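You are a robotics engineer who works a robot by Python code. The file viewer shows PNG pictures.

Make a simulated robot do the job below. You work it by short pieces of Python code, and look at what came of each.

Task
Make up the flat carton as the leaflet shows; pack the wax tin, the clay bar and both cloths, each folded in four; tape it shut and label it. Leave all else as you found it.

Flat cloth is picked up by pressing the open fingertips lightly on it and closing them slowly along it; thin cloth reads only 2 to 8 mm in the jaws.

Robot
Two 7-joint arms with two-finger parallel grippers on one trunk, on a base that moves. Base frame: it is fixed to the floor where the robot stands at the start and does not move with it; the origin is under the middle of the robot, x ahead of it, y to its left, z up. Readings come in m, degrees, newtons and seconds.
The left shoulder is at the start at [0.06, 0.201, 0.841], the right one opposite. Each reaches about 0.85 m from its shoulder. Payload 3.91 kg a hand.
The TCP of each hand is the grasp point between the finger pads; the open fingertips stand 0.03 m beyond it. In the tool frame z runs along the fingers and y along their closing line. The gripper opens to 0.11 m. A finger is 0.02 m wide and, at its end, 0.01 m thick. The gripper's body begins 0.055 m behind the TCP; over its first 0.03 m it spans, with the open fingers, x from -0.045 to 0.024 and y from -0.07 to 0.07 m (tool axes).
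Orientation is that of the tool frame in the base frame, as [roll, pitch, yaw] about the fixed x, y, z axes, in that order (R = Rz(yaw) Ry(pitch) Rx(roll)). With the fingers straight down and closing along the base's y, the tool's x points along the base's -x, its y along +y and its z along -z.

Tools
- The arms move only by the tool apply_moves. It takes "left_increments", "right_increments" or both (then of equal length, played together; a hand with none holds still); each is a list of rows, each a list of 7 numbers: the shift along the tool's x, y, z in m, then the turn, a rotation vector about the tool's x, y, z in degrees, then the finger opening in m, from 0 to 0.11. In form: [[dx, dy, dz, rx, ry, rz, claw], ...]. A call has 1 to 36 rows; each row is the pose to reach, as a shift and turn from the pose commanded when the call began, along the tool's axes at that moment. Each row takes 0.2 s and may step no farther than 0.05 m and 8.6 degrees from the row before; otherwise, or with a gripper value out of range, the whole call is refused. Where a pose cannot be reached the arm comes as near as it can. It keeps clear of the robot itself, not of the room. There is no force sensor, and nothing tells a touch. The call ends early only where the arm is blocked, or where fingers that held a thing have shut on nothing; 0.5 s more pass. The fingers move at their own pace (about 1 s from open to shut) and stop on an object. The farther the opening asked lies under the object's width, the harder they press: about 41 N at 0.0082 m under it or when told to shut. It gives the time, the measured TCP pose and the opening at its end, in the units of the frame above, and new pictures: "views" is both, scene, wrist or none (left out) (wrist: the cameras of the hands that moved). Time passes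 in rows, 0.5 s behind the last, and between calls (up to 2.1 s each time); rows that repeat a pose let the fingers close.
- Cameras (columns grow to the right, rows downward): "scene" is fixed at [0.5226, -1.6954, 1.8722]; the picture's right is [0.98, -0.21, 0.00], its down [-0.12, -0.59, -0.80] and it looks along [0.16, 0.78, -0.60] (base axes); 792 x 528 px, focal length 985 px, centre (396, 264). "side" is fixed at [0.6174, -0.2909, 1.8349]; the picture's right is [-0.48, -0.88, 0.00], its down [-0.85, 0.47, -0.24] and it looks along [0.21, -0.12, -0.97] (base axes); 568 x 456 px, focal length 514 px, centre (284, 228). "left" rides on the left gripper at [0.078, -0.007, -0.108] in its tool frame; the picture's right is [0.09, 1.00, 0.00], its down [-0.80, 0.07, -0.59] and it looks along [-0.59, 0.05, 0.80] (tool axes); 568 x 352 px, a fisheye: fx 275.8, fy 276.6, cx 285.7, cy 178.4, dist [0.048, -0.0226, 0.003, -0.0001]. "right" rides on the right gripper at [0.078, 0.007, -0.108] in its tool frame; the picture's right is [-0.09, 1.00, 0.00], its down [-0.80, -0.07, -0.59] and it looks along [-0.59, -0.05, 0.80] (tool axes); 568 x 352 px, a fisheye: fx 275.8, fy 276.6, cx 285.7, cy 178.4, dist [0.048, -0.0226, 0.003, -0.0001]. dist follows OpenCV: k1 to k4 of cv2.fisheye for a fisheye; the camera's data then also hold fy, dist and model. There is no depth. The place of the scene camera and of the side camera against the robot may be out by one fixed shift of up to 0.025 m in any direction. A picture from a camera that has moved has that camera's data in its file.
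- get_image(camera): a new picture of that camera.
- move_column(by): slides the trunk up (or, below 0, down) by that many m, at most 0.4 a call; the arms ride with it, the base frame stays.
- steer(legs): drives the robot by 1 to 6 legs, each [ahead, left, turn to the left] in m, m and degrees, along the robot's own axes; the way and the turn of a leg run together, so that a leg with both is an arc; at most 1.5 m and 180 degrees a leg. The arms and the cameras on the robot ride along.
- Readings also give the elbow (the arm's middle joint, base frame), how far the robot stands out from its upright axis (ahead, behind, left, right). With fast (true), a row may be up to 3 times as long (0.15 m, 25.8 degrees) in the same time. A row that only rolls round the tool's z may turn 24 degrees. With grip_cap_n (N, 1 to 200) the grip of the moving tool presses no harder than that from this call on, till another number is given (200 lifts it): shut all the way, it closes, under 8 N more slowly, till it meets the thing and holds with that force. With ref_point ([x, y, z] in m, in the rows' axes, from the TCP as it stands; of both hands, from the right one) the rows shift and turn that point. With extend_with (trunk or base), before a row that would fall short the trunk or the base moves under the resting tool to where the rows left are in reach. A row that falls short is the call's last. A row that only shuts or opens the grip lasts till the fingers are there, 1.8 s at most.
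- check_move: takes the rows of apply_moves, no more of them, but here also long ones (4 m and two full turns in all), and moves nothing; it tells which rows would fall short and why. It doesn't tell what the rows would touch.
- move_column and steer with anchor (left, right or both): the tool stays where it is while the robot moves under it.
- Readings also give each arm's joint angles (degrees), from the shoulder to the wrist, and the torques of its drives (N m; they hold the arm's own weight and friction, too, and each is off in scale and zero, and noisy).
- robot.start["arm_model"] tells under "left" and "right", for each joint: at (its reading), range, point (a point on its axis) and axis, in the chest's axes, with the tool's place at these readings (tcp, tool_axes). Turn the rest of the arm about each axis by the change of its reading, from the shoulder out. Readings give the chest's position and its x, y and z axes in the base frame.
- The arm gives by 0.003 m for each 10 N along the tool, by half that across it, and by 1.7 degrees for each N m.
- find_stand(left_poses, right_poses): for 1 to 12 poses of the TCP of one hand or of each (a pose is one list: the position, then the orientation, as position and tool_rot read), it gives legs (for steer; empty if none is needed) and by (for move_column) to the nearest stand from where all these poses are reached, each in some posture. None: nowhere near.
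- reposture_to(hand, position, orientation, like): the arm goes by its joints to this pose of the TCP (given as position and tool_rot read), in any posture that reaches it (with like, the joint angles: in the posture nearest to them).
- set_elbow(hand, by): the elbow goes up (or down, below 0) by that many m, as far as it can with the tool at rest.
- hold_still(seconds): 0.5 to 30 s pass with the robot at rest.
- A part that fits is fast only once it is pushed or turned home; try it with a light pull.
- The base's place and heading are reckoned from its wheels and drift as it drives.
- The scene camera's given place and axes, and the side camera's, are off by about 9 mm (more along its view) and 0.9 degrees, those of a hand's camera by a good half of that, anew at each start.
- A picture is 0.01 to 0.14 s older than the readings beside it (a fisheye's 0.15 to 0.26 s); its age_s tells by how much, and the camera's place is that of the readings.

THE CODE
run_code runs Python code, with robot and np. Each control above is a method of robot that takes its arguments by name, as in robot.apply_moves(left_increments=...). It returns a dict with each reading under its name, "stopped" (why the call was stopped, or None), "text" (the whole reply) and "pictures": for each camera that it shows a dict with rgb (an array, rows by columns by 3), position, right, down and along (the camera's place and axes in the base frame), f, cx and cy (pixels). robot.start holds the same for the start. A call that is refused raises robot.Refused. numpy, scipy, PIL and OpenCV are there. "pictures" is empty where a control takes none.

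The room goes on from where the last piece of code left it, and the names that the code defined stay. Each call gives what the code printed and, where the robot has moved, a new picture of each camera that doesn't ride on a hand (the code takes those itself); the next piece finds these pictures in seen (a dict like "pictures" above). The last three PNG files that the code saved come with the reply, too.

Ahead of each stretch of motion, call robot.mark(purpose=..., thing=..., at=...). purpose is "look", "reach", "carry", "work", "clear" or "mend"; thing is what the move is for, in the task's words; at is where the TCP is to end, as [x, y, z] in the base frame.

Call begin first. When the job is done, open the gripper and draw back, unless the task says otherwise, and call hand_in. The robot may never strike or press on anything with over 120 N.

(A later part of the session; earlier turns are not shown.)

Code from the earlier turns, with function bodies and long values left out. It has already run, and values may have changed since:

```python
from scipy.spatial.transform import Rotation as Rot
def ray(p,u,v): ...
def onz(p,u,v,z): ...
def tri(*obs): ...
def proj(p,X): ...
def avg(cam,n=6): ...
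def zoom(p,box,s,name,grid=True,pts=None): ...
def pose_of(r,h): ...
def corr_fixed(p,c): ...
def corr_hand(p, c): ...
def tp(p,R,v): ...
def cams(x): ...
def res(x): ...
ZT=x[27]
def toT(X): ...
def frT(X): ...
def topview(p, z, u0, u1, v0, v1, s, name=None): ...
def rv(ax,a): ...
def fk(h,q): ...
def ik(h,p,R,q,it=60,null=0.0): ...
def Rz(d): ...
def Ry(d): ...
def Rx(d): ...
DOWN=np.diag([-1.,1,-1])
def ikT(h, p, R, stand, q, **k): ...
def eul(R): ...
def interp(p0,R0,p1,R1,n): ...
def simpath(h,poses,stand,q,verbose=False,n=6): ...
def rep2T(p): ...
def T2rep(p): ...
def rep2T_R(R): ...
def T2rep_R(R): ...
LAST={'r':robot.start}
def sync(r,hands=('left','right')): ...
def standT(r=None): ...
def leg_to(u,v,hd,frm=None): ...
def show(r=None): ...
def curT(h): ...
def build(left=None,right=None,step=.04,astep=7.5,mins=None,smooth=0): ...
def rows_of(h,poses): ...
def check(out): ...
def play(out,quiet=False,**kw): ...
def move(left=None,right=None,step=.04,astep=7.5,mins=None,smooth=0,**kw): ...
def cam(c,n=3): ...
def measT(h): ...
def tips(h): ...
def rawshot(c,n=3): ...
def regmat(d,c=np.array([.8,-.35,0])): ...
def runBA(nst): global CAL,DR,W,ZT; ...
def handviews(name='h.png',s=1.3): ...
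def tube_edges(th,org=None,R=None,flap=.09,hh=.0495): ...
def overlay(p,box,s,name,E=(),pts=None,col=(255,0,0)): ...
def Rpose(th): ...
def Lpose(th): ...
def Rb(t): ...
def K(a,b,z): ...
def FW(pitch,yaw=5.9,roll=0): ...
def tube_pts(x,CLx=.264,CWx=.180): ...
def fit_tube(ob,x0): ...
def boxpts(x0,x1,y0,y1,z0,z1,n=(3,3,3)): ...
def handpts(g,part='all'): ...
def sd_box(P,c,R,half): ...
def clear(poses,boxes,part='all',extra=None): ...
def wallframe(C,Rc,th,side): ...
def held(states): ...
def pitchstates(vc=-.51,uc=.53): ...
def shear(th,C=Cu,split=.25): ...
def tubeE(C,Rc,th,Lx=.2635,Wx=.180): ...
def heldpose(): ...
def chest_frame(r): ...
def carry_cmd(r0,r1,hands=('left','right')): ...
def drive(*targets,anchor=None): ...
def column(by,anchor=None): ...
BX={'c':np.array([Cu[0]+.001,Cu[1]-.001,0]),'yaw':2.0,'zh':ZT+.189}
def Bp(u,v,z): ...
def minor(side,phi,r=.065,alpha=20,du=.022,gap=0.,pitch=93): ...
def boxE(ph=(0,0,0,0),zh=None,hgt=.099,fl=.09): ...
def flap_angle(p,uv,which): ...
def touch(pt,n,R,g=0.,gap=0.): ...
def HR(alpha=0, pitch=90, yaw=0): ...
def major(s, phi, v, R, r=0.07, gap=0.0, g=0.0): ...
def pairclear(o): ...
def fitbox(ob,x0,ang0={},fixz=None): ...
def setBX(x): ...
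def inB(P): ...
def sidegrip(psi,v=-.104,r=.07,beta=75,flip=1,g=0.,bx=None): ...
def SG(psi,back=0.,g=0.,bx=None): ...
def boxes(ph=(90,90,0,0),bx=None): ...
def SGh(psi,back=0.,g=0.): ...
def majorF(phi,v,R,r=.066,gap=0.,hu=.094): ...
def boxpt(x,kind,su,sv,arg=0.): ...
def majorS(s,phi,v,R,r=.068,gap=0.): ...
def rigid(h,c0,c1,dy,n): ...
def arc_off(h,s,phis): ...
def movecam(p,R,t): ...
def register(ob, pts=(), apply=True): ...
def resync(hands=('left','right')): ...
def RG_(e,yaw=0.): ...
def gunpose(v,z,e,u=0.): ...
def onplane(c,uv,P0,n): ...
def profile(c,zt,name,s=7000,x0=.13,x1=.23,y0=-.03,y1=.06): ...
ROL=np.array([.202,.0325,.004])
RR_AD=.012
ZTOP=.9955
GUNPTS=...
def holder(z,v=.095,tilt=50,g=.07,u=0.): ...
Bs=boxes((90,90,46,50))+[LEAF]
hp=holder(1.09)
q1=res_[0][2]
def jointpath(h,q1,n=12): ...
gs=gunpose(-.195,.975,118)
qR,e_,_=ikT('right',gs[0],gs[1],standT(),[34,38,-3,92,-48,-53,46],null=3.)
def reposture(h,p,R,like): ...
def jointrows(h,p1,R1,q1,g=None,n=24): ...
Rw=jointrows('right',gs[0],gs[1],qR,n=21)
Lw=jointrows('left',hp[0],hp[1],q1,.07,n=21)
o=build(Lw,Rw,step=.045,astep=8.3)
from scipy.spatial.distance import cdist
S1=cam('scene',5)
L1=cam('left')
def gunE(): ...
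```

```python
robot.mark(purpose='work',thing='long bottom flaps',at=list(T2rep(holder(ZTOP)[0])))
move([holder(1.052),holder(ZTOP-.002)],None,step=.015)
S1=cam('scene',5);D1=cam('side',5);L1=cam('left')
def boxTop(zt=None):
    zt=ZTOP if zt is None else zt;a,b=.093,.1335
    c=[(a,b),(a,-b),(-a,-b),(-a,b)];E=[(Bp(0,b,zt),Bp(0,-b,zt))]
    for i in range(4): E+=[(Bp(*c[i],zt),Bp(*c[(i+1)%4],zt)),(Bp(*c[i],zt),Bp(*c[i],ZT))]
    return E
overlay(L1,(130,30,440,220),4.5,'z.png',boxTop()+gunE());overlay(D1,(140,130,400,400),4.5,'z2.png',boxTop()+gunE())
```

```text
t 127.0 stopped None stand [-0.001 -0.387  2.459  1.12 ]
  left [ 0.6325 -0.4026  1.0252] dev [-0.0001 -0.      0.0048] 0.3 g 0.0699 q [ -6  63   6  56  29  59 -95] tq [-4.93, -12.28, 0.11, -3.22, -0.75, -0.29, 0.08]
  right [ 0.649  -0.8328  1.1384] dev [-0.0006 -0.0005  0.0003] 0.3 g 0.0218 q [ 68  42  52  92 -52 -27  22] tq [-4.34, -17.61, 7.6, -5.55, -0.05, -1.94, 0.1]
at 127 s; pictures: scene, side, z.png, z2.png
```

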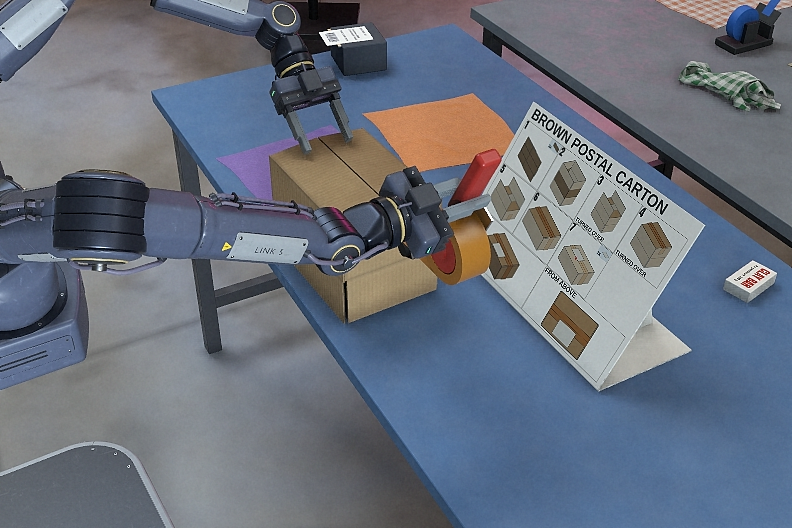

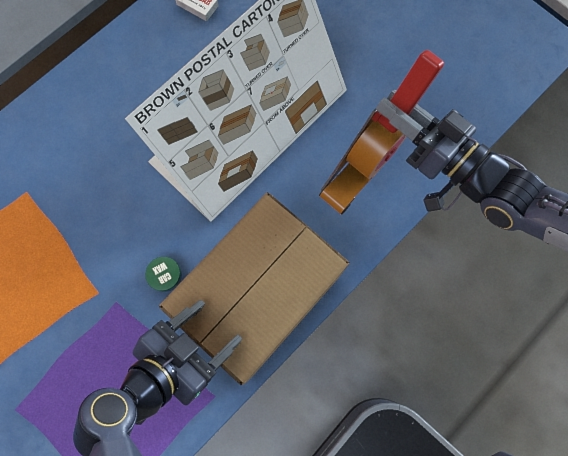

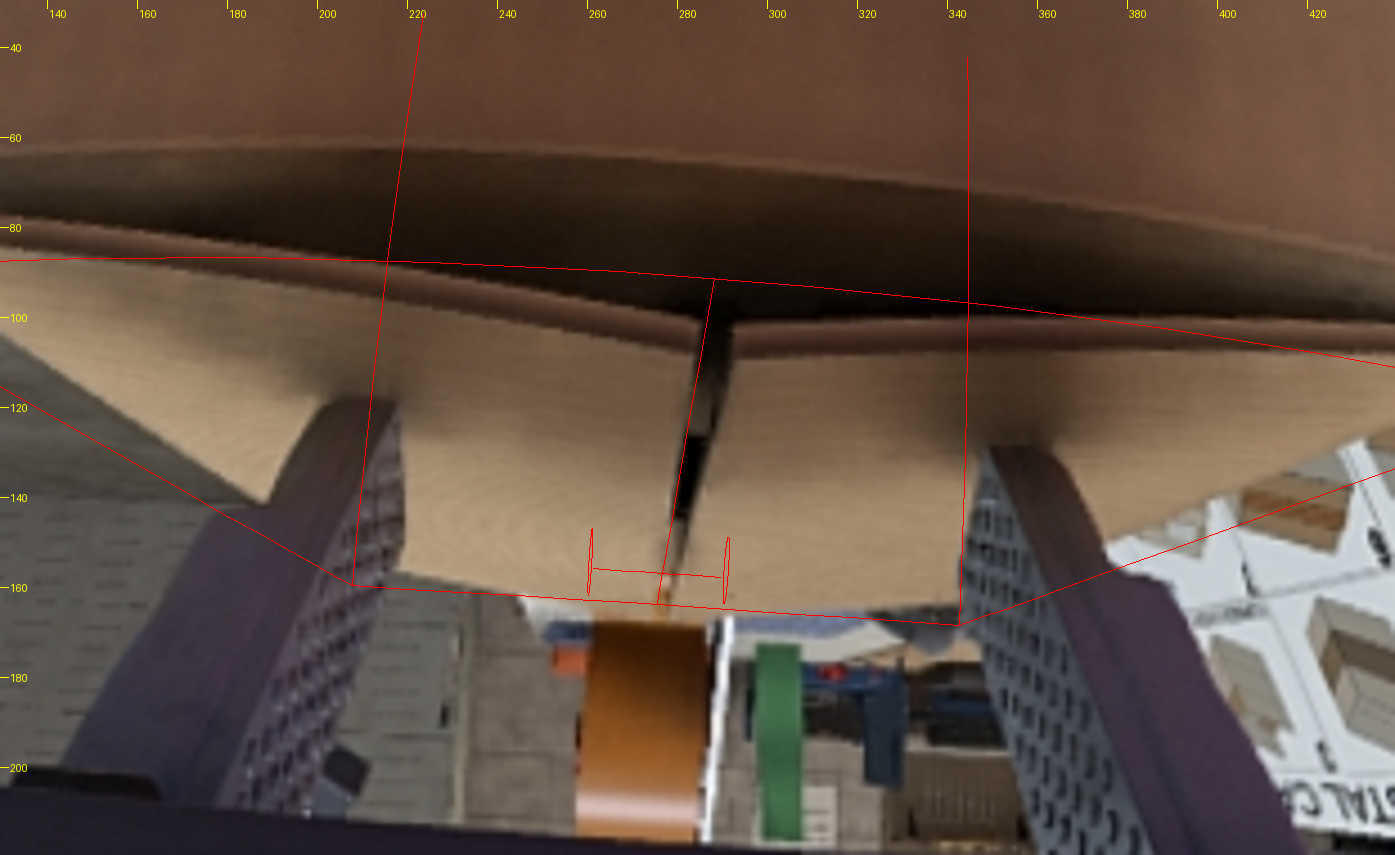

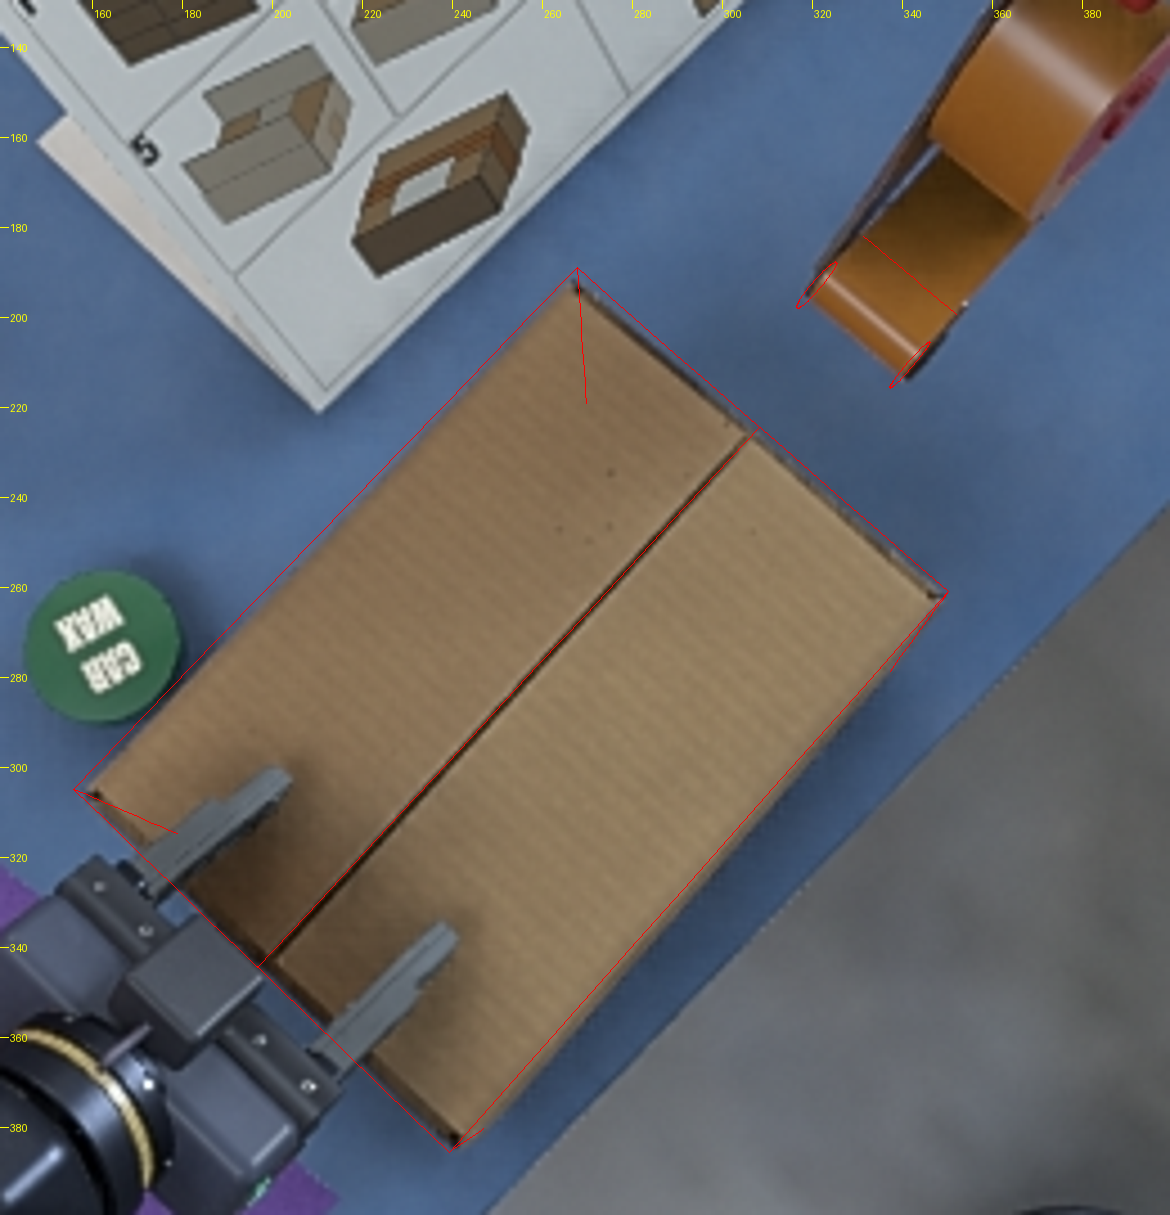

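```python
ROL=np.array([.201,.030,.002])
robot.mark(purpose='work',thing='tape on the bottom seam',at=list(T2rep(gunpose(-.14,.95,118)[0])))
move([holder(ZTOP-.007),None,None],[gunpose(-.165,.951,118),gunpose(-.146,.951,118),gunpose(-.1395,.951,118)],step=.015,mins=[2,2,2])
def rollerB():
    p,R,g=measT('right');return (p+R@ROL-BX['c'])@Rz(BX['yaw'])
print(rollerB())
def look(nm='z',bS=(330,150,500,330),bD=(230,150,390,300),E=()):
    global S1,D1,L1
    S1=cam('scene',4);D1=cam('side',4);L1=cam('left',2)
    overlay(S1,bS,900/(bS[2]-bS[0]),nm+'.png',E);overlay(D1,bD,900/(bD[2]-bD[0]),nm+'2.png',E);overlay(L1,(100,20,470,240),3,nm+'3.png',E)
look()
```

```text
t 128.9 stopped None stand [-0.001 -0.387  2.459  1.12 ]
  left [ 0.6324 -0.4034  1.0207] dev [-0.0002 -0.0008  0.0053] 0.4 g 0.0699 q [ -6  63   6  56  29  59 -96] tq [-4.73, -11.7, -0.38, -3.1, -0.88, -0.14, 0.11]
  right [ 0.6481 -0.7755  1.1149] dev [-0.0007 -0.0013  0.0005] 0.5 g 0.0218 q [ 61  42  45 100 -38 -36   9] tq [-5.5, -17.24, 7.83, -4.0, -0.36, -1.62, 0.4]
[-0.0001 -0.1422  0.9505]
at 129 s; pictures: scene, side, z.png, z2.png, z3.png
```

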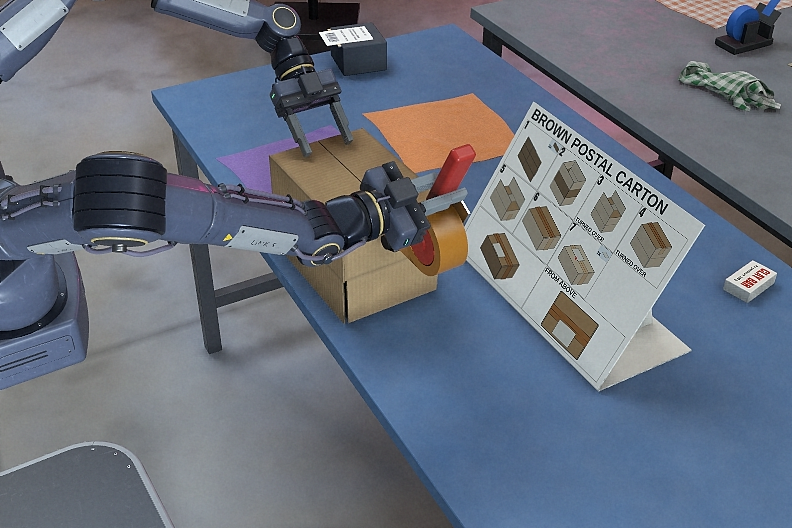

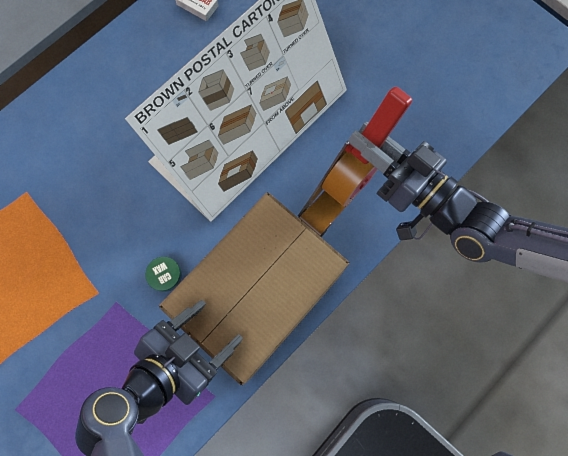

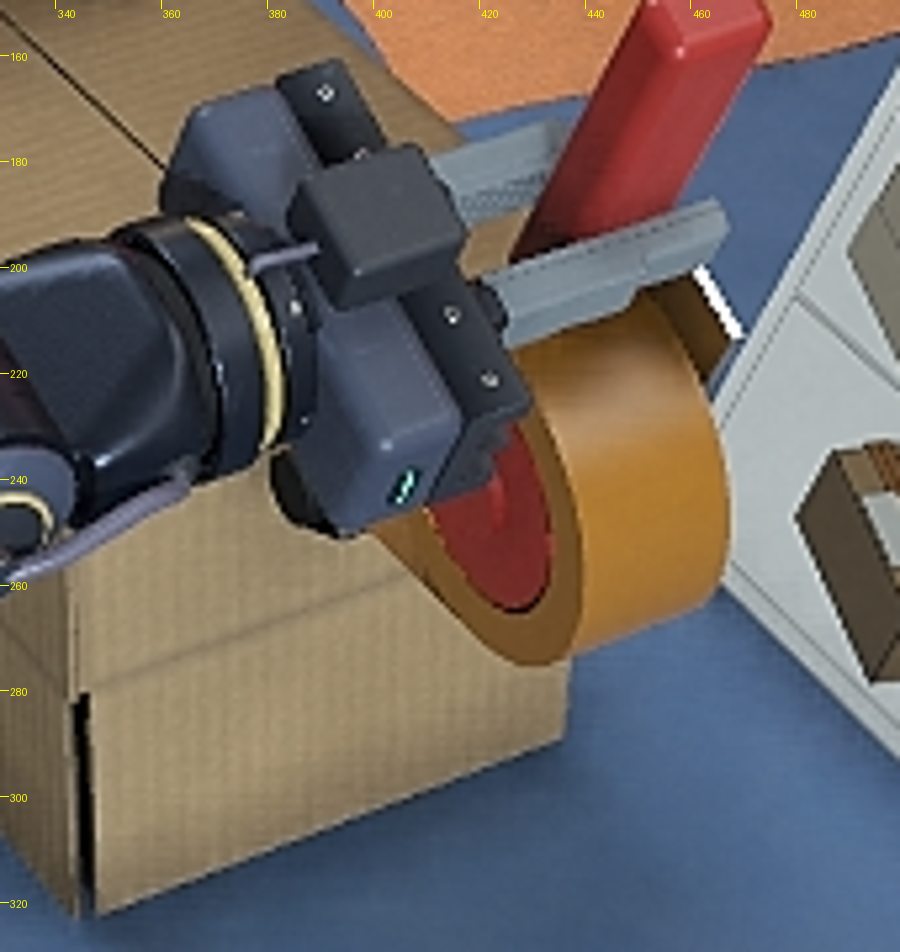

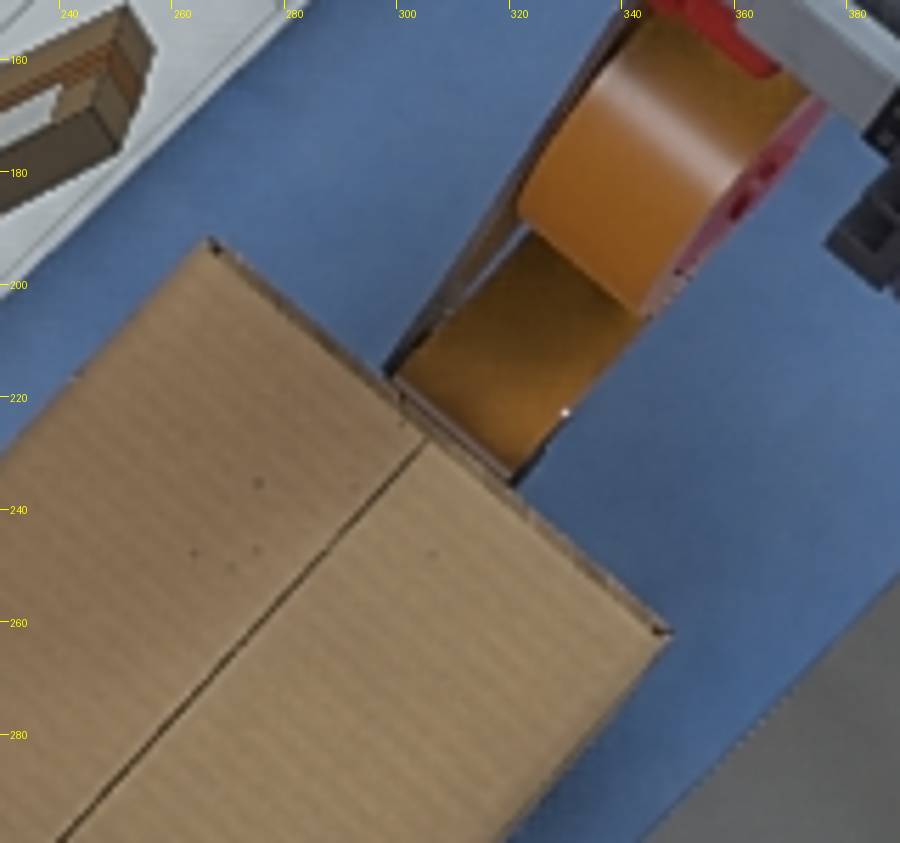

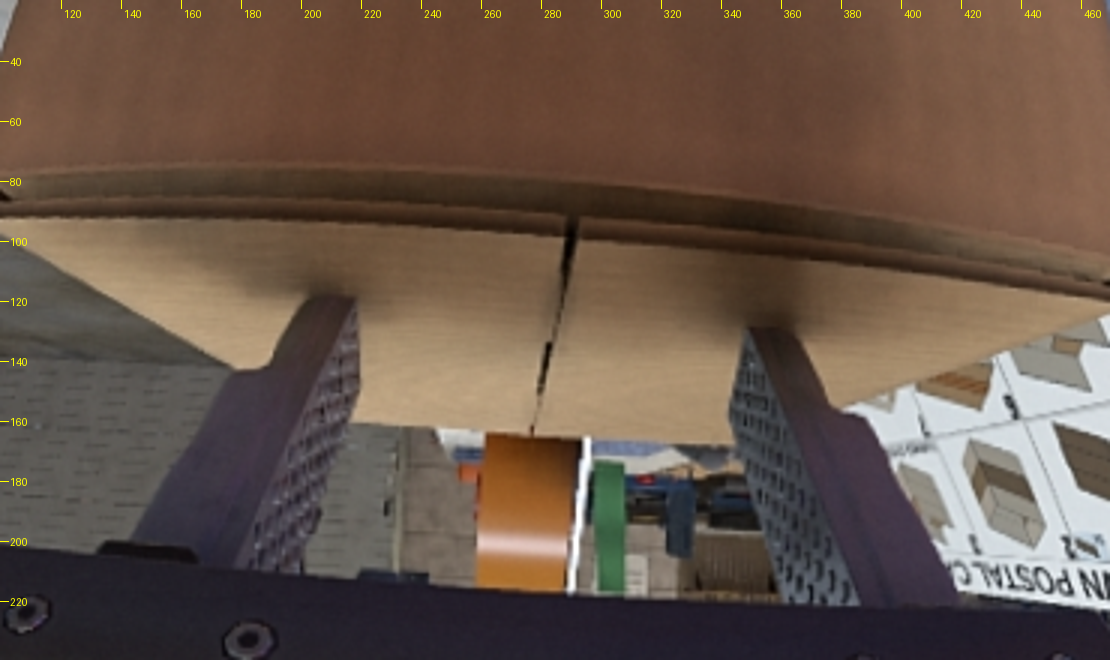

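```python
ZTOP=.994
move(None,[gunpose(-.137,.951,118),gunpose(-.137,.982,118)],step=.008,mins=[2,3])
print(rollerB());look()
```

```text
t 130.5 stopped None stand [-0.001 -0.387  2.459  1.12 ]
  left [ 0.6326 -0.403   1.0205] dev [ 0.     -0.0004  0.0051] 0.4 g 0.0699 q [ -6  63   6  56  29  59 -96] tq [-5.31, -11.97, -0.22, -3.06, -0.79, -0.22, 0.12]
  right [ 0.6476 -0.7725  1.1454] dev [-0.001  -0.0008  0.    ] 0.8 g 0.0218 q [ 60  37  46 100 -35 -33  10] tq [-5.63, -16.6, 8.31, -4.37, -0.22, -1.86, 0.54]
[-0.0011 -0.1401  0.9803]
at 131 s; pictures: scene, side, z.png, z2.png, z3.png
```

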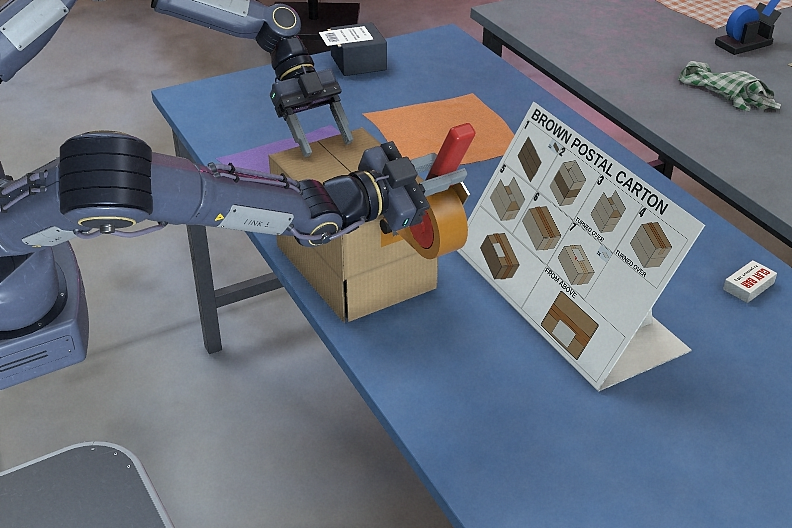

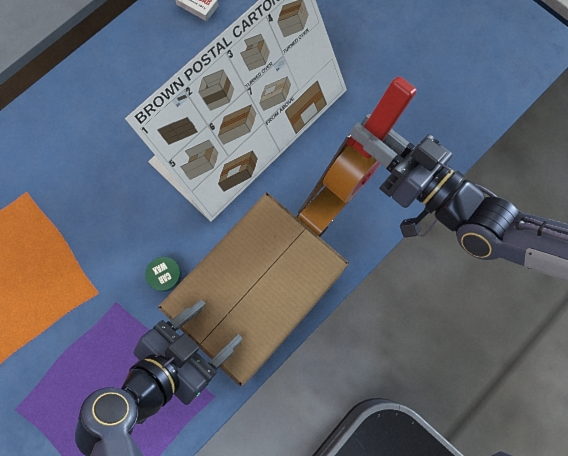

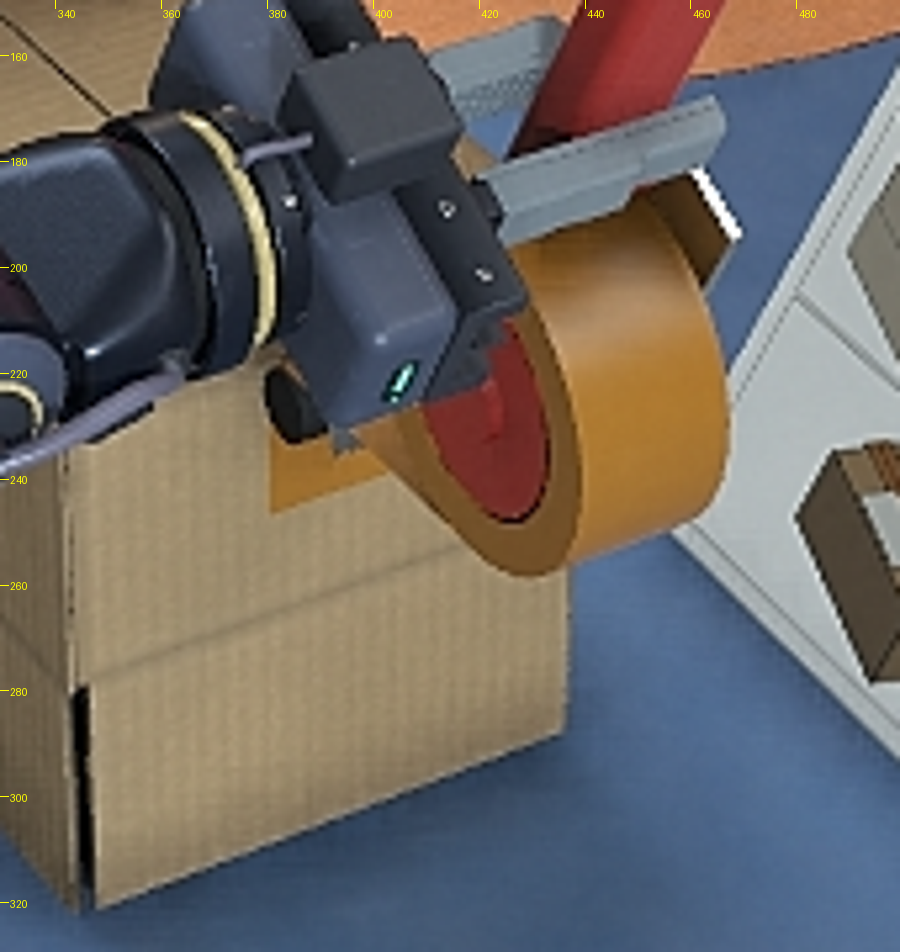

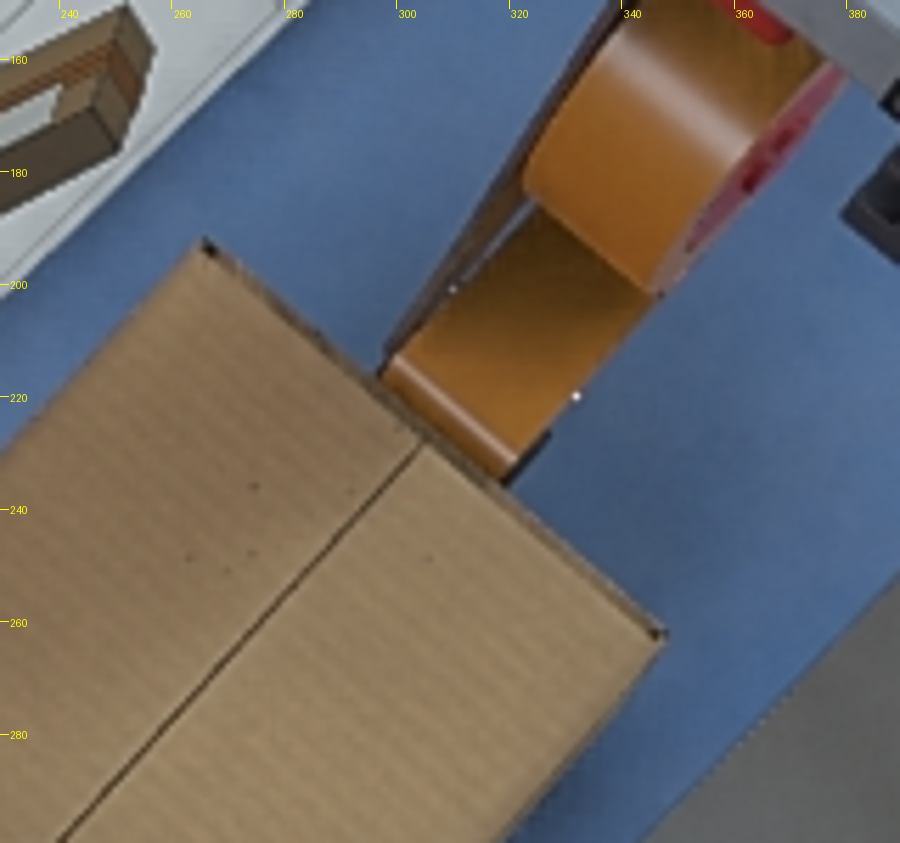

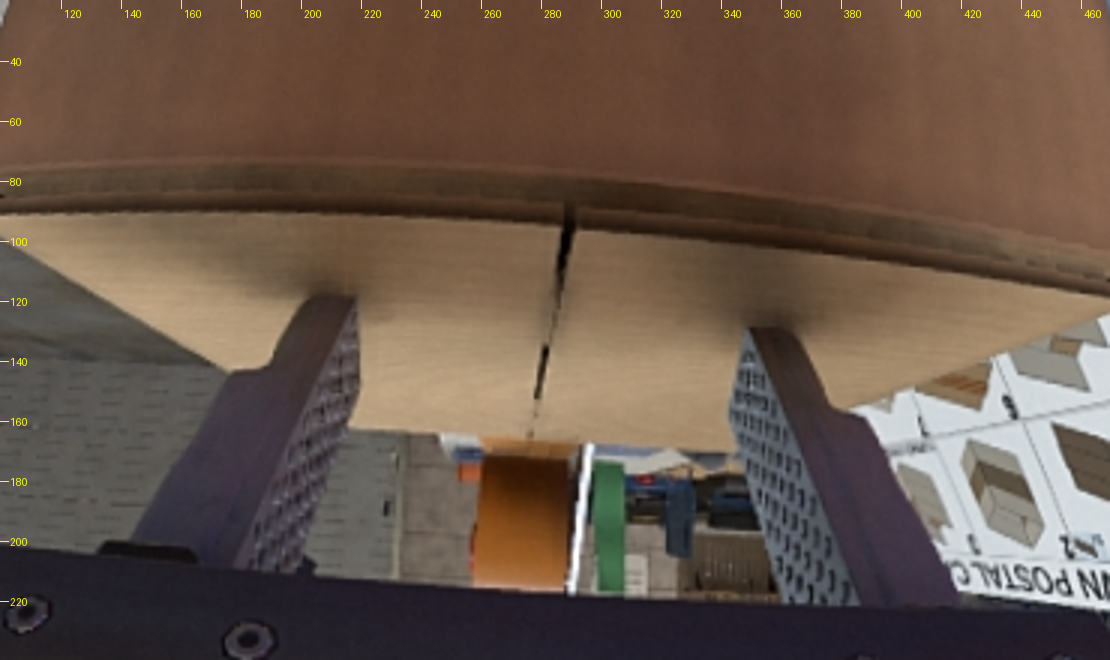

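```python
Rw=[gunpose(-.137,.992,116),gunpose(-.135,.999,113),gunpose(-.130,1.003,108),gunpose(-.122,1.003,102),gunpose(-.11,1.002,95),gunpose(-.085,1.001,80),gunpose(-.055,1.001,70),gunpose(-.01,1.001,66)]
o=build(None,Rw,step=.012);print(pairclear(o))
lp=curT('left');LP=lp[0]+handpts(lp[2])@lp[1].T
print([round(cdist(LP,b[0]+GUNPTS@b[1].T).min(),3) for b in o['right']])
play(o)
print(rollerB());look(bS=(290,110,480,320),bD=(170,170,370,370))
```

```text
[0.287 0.287 0.285 0.284 0.28  0.277 0.274 0.269 0.263 0.258 0.253 0.248 0.242 0.234 0.224 0.214 0.204 0.194 0.184 0.175 0.165 0.156 0.146 0.137
 0.128 0.119 0.11  0.101 0.092 0.084 0.077 0.071]
[np.float64(0.232), np.float64(0.231), np.float64(0.23), np.float64(0.229), np.float64(0.227), np.float64(0.225), np.float64(0.223), np.float64(0.22), np.float64(0.217), np.float64(0.214), np.float64(0.211), np.float64(0.208), np.float64(0.205), np.float64(0.201), np.float64(0.197), np.float64(0.193), np.float64(0.189), np.float64(0.185), np.float64(0.181), np.float64(0.177), np.float64(0.173), np.float64(0.167), np.float64(0.161), np.float64(0.155), np.float64(0.148), np.float64(0.142), np.float64(0.136), np.float64(0.127), np.float64(0.118), np.float64(0.109), np.float64(0.101), np.float64(0.092)]
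t 137.3 stopped None stand [-0.001 -0.387  2.459  1.12 ]
  left [ 0.6322 -0.4021  1.0197] dev [-0.0004  0.0005  0.0043] 0.3 g 0.0699 q [ -6  63   6  56  28  59 -96] tq [-5.59, -13.53, 0.45, -3.59, -0.48, -0.19, 0.09]
  right [ 0.6321 -0.4688  1.1987] dev [-0.0017  0.001   0.0019] 0.7 g 0.0218 q [  0  35  23 108  22 -58 -71] tq [-3.83, -10.97, 3.45, -4.26, -0.3, -0.1, 0.39]
[-0.0014 -0.0114  1.0036]
at 137 s; pictures: scene, side, z.png, z2.png, z3.png
```

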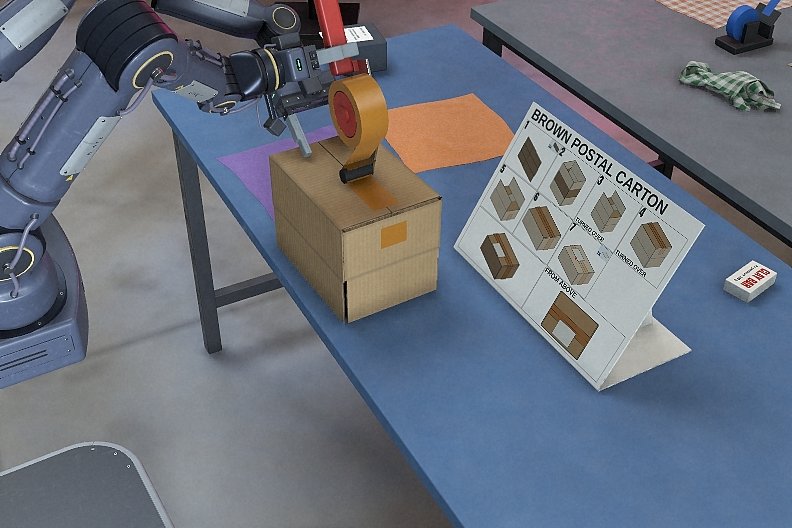

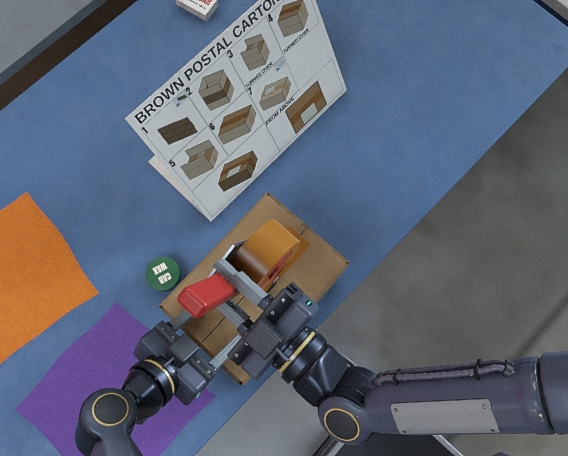

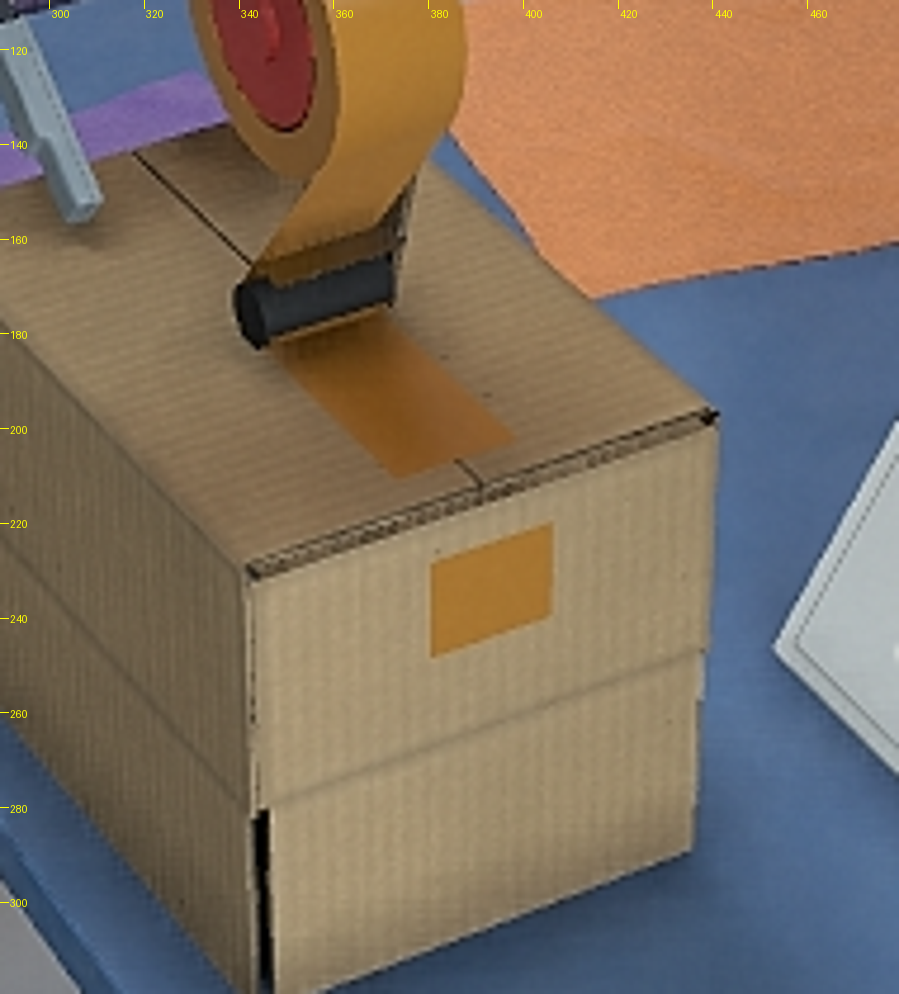

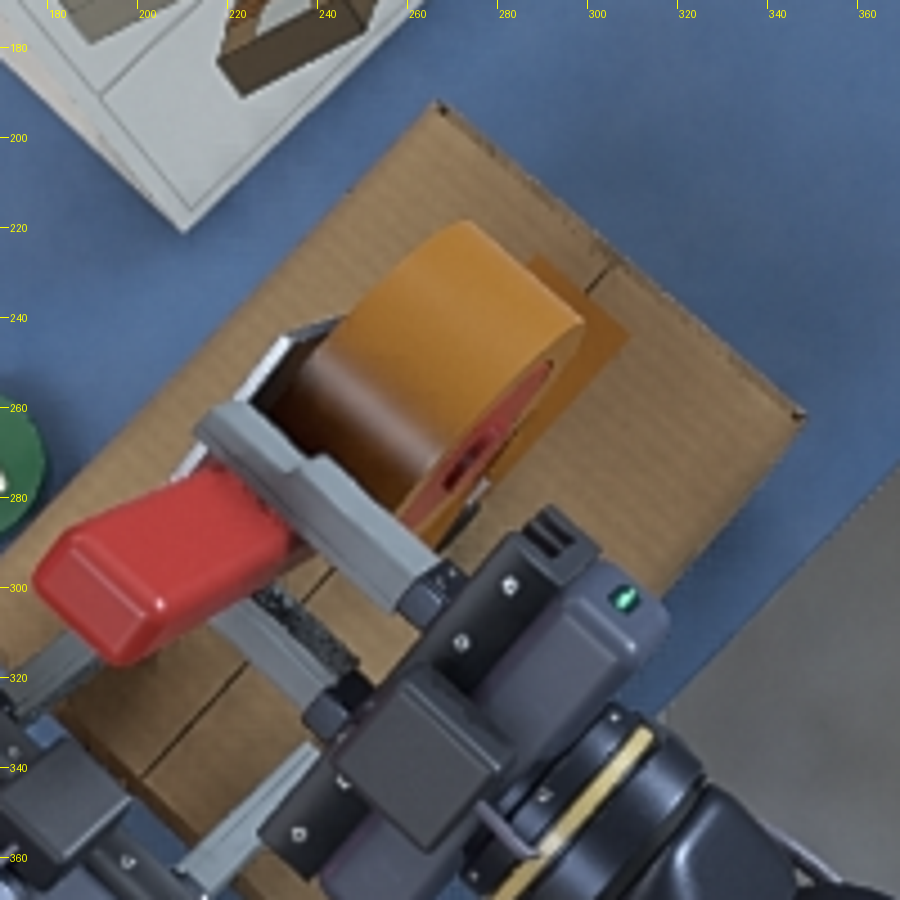

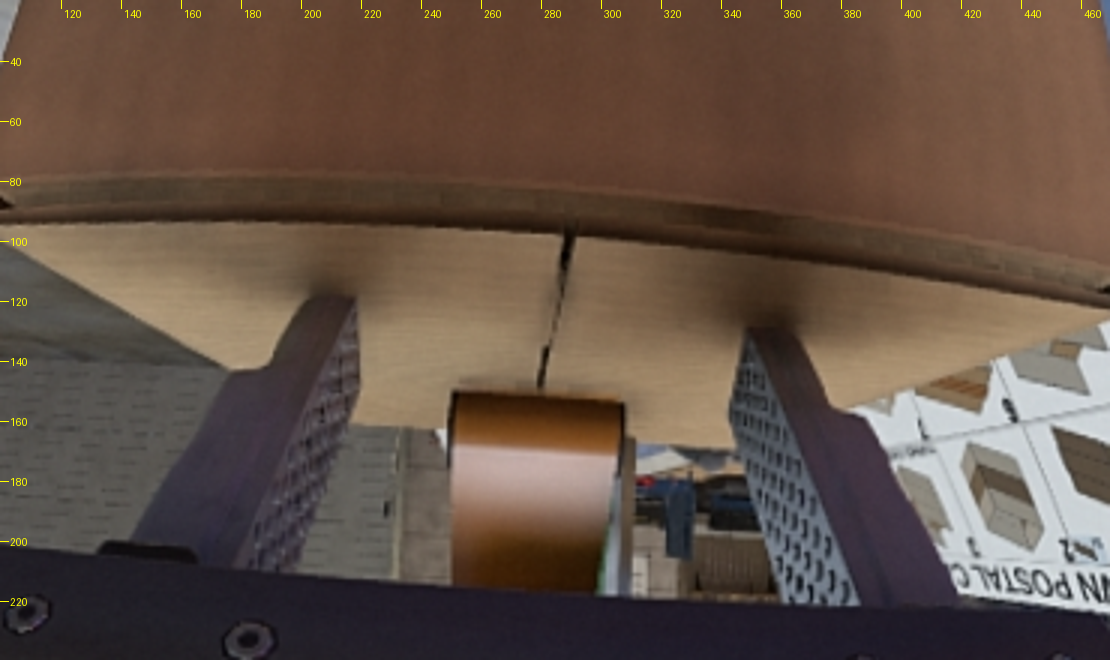

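```python
def swivel_solutions(h,p,R,stand,q):
    # walk the self-motion both ways
    q,e_,ps=ikT(h,p,R,stand,q,it=80);sols=[(q,ps)] if e_<1e-3 else []
    if not sols: return sols
    for sg in(1,-1):
        qq=q.copy();prev=None
        for k in range(14):
            pp,_,ps_,axs=fk(h,qq);J=np.vstack([np.cross(axs,pp-ps_).T,axs.T]);nv=np.linalg.svd(J)[2][-1]
            if prev is None: nv=nv*np.sign(nv[2])*sg
            elif nv@prev<0: nv=-nv
            prev=nv;q2,e_,ps=ikT(h,p,R,stand,qq+nv*14,it=30)
            if e_>1e-3 or np.abs(q2-qq).max()<2: break
            qq=q2;sols.append((qq,ps))
    return sorted(sols,key=lambda s:s[1][3][2])
def armspheres(ps,p,R,g,gun=False):
    C=[np.linspace(ps[1],ps[3],7),np.linspace(ps[3],ps[5],7)];r=[np.full(7,.065),np.full(7,.055)]
    hp_=p+handpts(g)@R.T;C.append(hp_);r.append(np.full(len(hp_),.005))
    if gun: C.append(p+GUNPTS@R.T);r.append(np.full(len(GUNPTS),.005))
    return np.vstack(C),np.concatenate(r)
def armdist(a,b): return (cdist(a[0],b[0])-a[1][:,None]-b[1][None]).min()
print(LAST['r']['right_elbow'],rep2T(LAST['r']['right_elbow']),rep2T(LAST['r']['left_elbow']))
st_=standT();qr=LAST['r']['right_joint angles'];ql=LAST['r']['left_joint angles']
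def hold2(z,v=-.03,pitch=60,yaw=-25,g=.07,roll=0):
    R=Rz(yaw)@Ry(pitch-90)@Rz(roll)@DOWN
    return (Bp(0,v,z)-R@np.array([.01,0,.03]),R,g)
for gp_ in[gunpose(.115,1.002,38),gunpose(.143,.93,38)]:
    RS=swivel_solutions('right',gp_[0],gp_[1],st_,qr)[::3]
    for h2 in[hold2(ZTOP),hold2(ZTOP,pitch=75,v=-.02)]:
        LS=swivel_solutions('left',h2[0],h2[1],st_,ql)[::3]
        print('L elbows',[s[1][3].round(2) for s in LS])
        for qr_,pr_ in RS: print(' R elb',pr_[3].round(2),[round(armdist(armspheres(pr_,*gp_,True),armspheres(pl_,*h2)),3) for _,pl_ in LS])
```

```text
,  1.2 ]), array([ 0.24, -0.44,  1.23]), array([ 0.35, -0.26,  1.26]), array([ 0.25, -0.4 ,  1.28]), array([ 0.32, -0.3 ,  1.29]), array([ 0.28, -0.36,  1.3 ])]
 R elb [ 0.38 -0.54  1.  ] [np.float64(-0.036), np.float64(-0.009), np.float64(0.017), np.float64(-0.053), np.float64(0.031), np.float64(0.001), np.float64(0.031), np.float64(0.031), np.float64(0.031)]
 R elb [ 0.4  -0.58  1.11] [np.float64(-0.09), np.float64(-0.064), np.float64(-0.041), np.float64(-0.053), np.float64(-0.013), np.float64(-0.011), np.float64(0.004), np.float64(0.005), np.float64(0.008)]
 R elb [ 0.4  -0.58  1.18] [np.float64(-0.076), np.float64(-0.093), np.float64(-0.087), np.float64(-0.061), np.float64(-0.06), np.float64(-0.033), np.float64(-0.041), np.float64(-0.023), np.float64(-0.027)]
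 R elb [ 0.39 -0.57  1.22] [np.float64(-0.052), np.float64(-0.075), np.float64(-0.092), np.float64(-0.066), np.float64(-0.085), np.float64(-0.042), np.float64(-0.061), np.float64(-0.039), np.float64(-0.044)]
 R elb [ 0.38 -0.56  1.25] [np.float64(-0.029), np.float64(-0.053), np.float64(-0.074), np.float64(-0.07), np.float64(-0.104), np.float64(-0.048), np.float64(-0.083), np.float64(-0.052), np.float64(-0.058)]
 R elb [ 0.15 -0.31  1.3 ] [np.float64(0.031), np.float64(0.008), np.float64(-0.021), np.float64(-0.072), np.float64(-0.044), np.float64(-0.072), np.float64(-0.061), np.float64(-0.081), np.float64(-0.089)]
 R elb [ 0.17 -0.34  1.33] [np.float64(0.031), np.float64(0.014), np.float64(-0.015), np.float64(-0.077), np.float64(-0.046), np.float64(-0.062), np.float64(-0.06), np.float64(-0.079), np.float64(-0.102)]
 R elb [ 0.28 -0.47  1.35] [np.float64(0.031), np.float64(0.017), np.float64(-0.021), np.float64(-0.079), np.float64(-0.05), np.float64(-0.065), np.float64(-0.073), np.float64(-0.067), np.float64(-0.089)]
 R elb [ 0.24 -0.42  1.36] [np.float64(0.031), np.float64(0.022), np.float64(-0.016), np.float64(-0.083), np.float64(-0.052), np.float64(-0.068), np.float64(-0.071), np.float64(-0.074), np.float64(-0.096)]
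L elbows [array([ 0.32, -0.39,  1.15]), array([ 0.31, -0.39,  1.16]), array([ 0.35, -0.32,  1.17]), array([ 0.31, -0.39,  1.18]), array([ 0.35, -0.32,  1.19]), array([ 0.31, -0.38,  1.2 ]), array([ 0.34, -0.33,  1.21]), array([ 0.33, -0.34,  1.21]), array([ 0.33, -0.34,  1.22])]
 R elb [ 0.38 -0.54  1.  ] [np.float64(-0.024), np.float64(-0.012), np.float64(-0.048), np.float64(0.003), np.float64(-0.03), np.float64(0.012), np.float64(-0.012), np.float64(0.001), np.float64(0.006)]
 R elb [ 0.4  -0.58  1.11] [np.float64(-0.064), np.float64(-0.055), np.float64(-0.059), np.float64(-0.041), np.float64(-0.043), np.float64(-0.028), np.float64(-0.029), np.float64(-0.023), np.float64(-0.021)]
 R elb [ 0.4  -0.58  1.18] [np.float64(-0.102), np.float64(-0.093), np.float64(-0.077), np.float64(-0.079), np.float64(-0.064), np.float64(-0.067), np.float64(-0.053), np.float64(-0.05), np.float64(-0.052)]
 R elb [ 0.39 -0.57  1.22] [np.float64(-0.096), np.float64(-0.099), np.float64(-0.085), np.float64(-0.095), np.float64(-0.074), np.float64(-0.085), np.float64(-0.063), np.float64(-0.066), np.float64(-0.068)]
 R elb [ 0.38 -0.56  1.25] [np.float64(-0.077), np.float64(-0.084), np.float64(-0.09), np.float64(-0.093), np.float64(-0.085), np.float64(-0.096), np.float64(-0.075), np.float64(-0.077), np.float64(-0.08)]
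 R elb [ 0.15 -0.31  1.3 ] [np.float64(-0.016), np.float64(-0.021), np.float64(-0.074), np.float64(-0.034), np.float64(-0.081), np.float64(-0.05), np.float64(-0.083), np.float64(-0.085), np.float64(-0.083)]
 R elb [ 0.17 -0.34  1.33] [np.float64(-0.011), np.float64(-0.018), np.float64(-0.076), np.float64(-0.031), np.float64(-0.085), np.float64(-0.049), np.float64(-0.084), np.float64(-0.079), np.float64(-0.078)]
 R elb [ 0.28 -0.47  1.35] [np.float64(-0.018), np.float64(-0.02), np.float64(-0.074), np.float64(-0.037), np.float64(-0.082), np.float64(-0.056), np.float64(-0.086), np.float64(-0.08), np.float64(-0.075)]
 R elb [ 0.24 -0.42  1.36] [np.float64(-0.014), np.float64(-0.016), np.float64(-0.076), np.float64(-0.032), np.float64(-0.09), np.float64(-0.054), np.float64(-0.097), np.float64(-0.087), np.float64(-0.083)]
L elbows [array([ 0.26, -0.44,  1.07]), array([ 0.24, -0.46,  1.12]), array([ 0.23, -0.46,  1.17]), array([ 0.37, -0.24,  1.2 ]), array([ 0.24, -0.44,  1.23]), array([ 0.35, -0.26,  1.26]), array([ 0.25, -0.4 ,  1.28]), array([ 0.32, -0.3 ,  1.29]), array([ 0.28, -0.36,  1.3 ])]
 R elb [ 0.37 -0.54  0.98] [np.float64(-0.009), np.float64(-0.006), np.float64(0.022), np.float64(0.011), np.float64(0.07), np.float64(0.07), np.float64(0.07), np.float64(0.07), np.float64(0.07)]
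 R elb [ 0.11 -0.25  1.09] [np.float64(-0.101), np.float64(-0.088), np.float64(-0.077), np.float64(-0.054), np.float64(-0.067), np.float64(-0.051), np.float64(-0.059), np.float64(-0.05), np.float64(-0.054)]
 R elb [ 0.11 -0.25  1.11] [np.float64(-0.106), np.float64(-0.102), np.float64(-0.094), np.float64(-0.067), np.float64(-0.085), np.float64(-0.067), np.float64(-0.078), np.float64(-0.068), np.float64(-0.073)]
 R elb [ 0.4  -0.54  1.16] [np.float64(-0.085), np.float64(-0.09), np.float64(-0.07), np.float64(-0.012), np.float64(-0.038), np.float64(0.004), np.float64(-0.018), np.float64(0.005), np.float64(-0.004)]
 R elb [ 0.14 -0.27  1.22] [np.float64(-0.021), np.float64(-0.048), np.float64(-0.072), np.float64(-0.071), np.float64(-0.1), np.float64(-0.074), np.float64(-0.099), np.float64(-0.093), np.float64(-0.104)]
 R elb [ 0.36 -0.49  1.25] [np.float64(-0.025), np.float64(-0.04), np.float64(-0.06), np.float64(-0.04), np.float64(-0.085), np.float64(-0.031), np.float64(-0.081), np.float64(-0.039), np.float64(-0.059)]
 R elb [ 0.21 -0.33  1.29] [np.float64(0.029), np.float64(-0.011), np.float64(-0.045), np.float64(-0.061), np.float64(-0.078), np.float64(-0.061), np.float64(-0.091), np.float64(-0.073), np.float64(-0.101)]
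 R elb [ 0.3  -0.43  1.3 ] [np.float64(0.035), np.float64(-0.015), np.float64(-0.054), np.float64(-0.05), np.float64(-0.089), np.float64(-0.038), np.float64(-0.082), np.float64(-0.05), np.float64(-0.088)]
L elbows [array([ 0.32, -0.39,  1.15]), array([ 0.31, -0.39,  1.16]), array([ 0.35, -0.32,  1.17]), array([ 0.31, -0.39,  1.18]), array([ 0.35, -0.32,  1.19]), array([ 0.31, -0.38,  1.2 ]), array([ 0.34, -0.33,  1.21]), array([ 0.33, -0.34,  1.21]), array([ 0.33, -0.34,  1.22])]
 R elb [ 0.37 -0.54  0.98] [np.float64(0.019), np.float64(0.033), np.float64(0.003), np.float64(0.052), np.float64(0.024), np.float64(0.065), np.float64(0.046), np.float64(0.057), np.float64(0.062)]
 R elb [ 0.11 -0.25  1.09] [np.float64(-0.077), np.float64(-0.076), np.float64(-0.068), np.float64(-0.073), np.float64(-0.066), np.float64(-0.07), np.float64(-0.064), np.float64(-0.065), np.float64(-0.065)]
 R elb [ 0.11 -0.25  1.11] [np.float64(-0.094), np.float64(-0.093), np.float64(-0.082), np.float64(-0.089), np.float64(-0.081), np.float64(-0.087), np.float64(-0.08), np.float64(-0.081), np.float64(-0.082)]
 R elb [ 0.4  -0.54  1.16] [np.float64(-0.07), np.float64(-0.063), np.float64(-0.039), np.float64(-0.049), np.float64(-0.026), np.float64(-0.034), np.float64(-0.016), np.float64(-0.016), np.float64(-0.017)]
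 R elb [ 0.14 -0.27  1.22] [np.float64(-0.057), np.float64(-0.062), np.float64(-0.09), np.float64(-0.072), np.float64(-0.098), np.float64(-0.083), np.float64(-0.096), np.float64(-0.093), np.float64(-0.094)]
 R elb [ 0.36 -0.49  1.25] [np.float64(-0.071), np.float64(-0.077), np.float64(-0.088), np.float64(-0.084), np.float64(-0.075), np.float64(-0.083), np.float64(-0.064), np.float64(-0.064), np.float64(-0.066)]
 R elb [ 0.21 -0.33  1.29] [np.float64(-0.033), np.float64(-0.033), np.float64(-0.094), np.float64(-0.046), np.float64(-0.103), np.float64(-0.062), np.float64(-0.091), np.float64(-0.094), np.float64(-0.093)]
 R elb [ 0.3  -0.43  1.3 ] [np.float64(-0.041), np.float64(-0.043), np.float64(-0.093), np.float64(-0.059), np.float64(-0.102), np.float64(-0.078), np.float64(-0.093), np.float64(-0.091), np.float64(-0.095)]
at 137 s; pictures: none, as the robot has not moved
```

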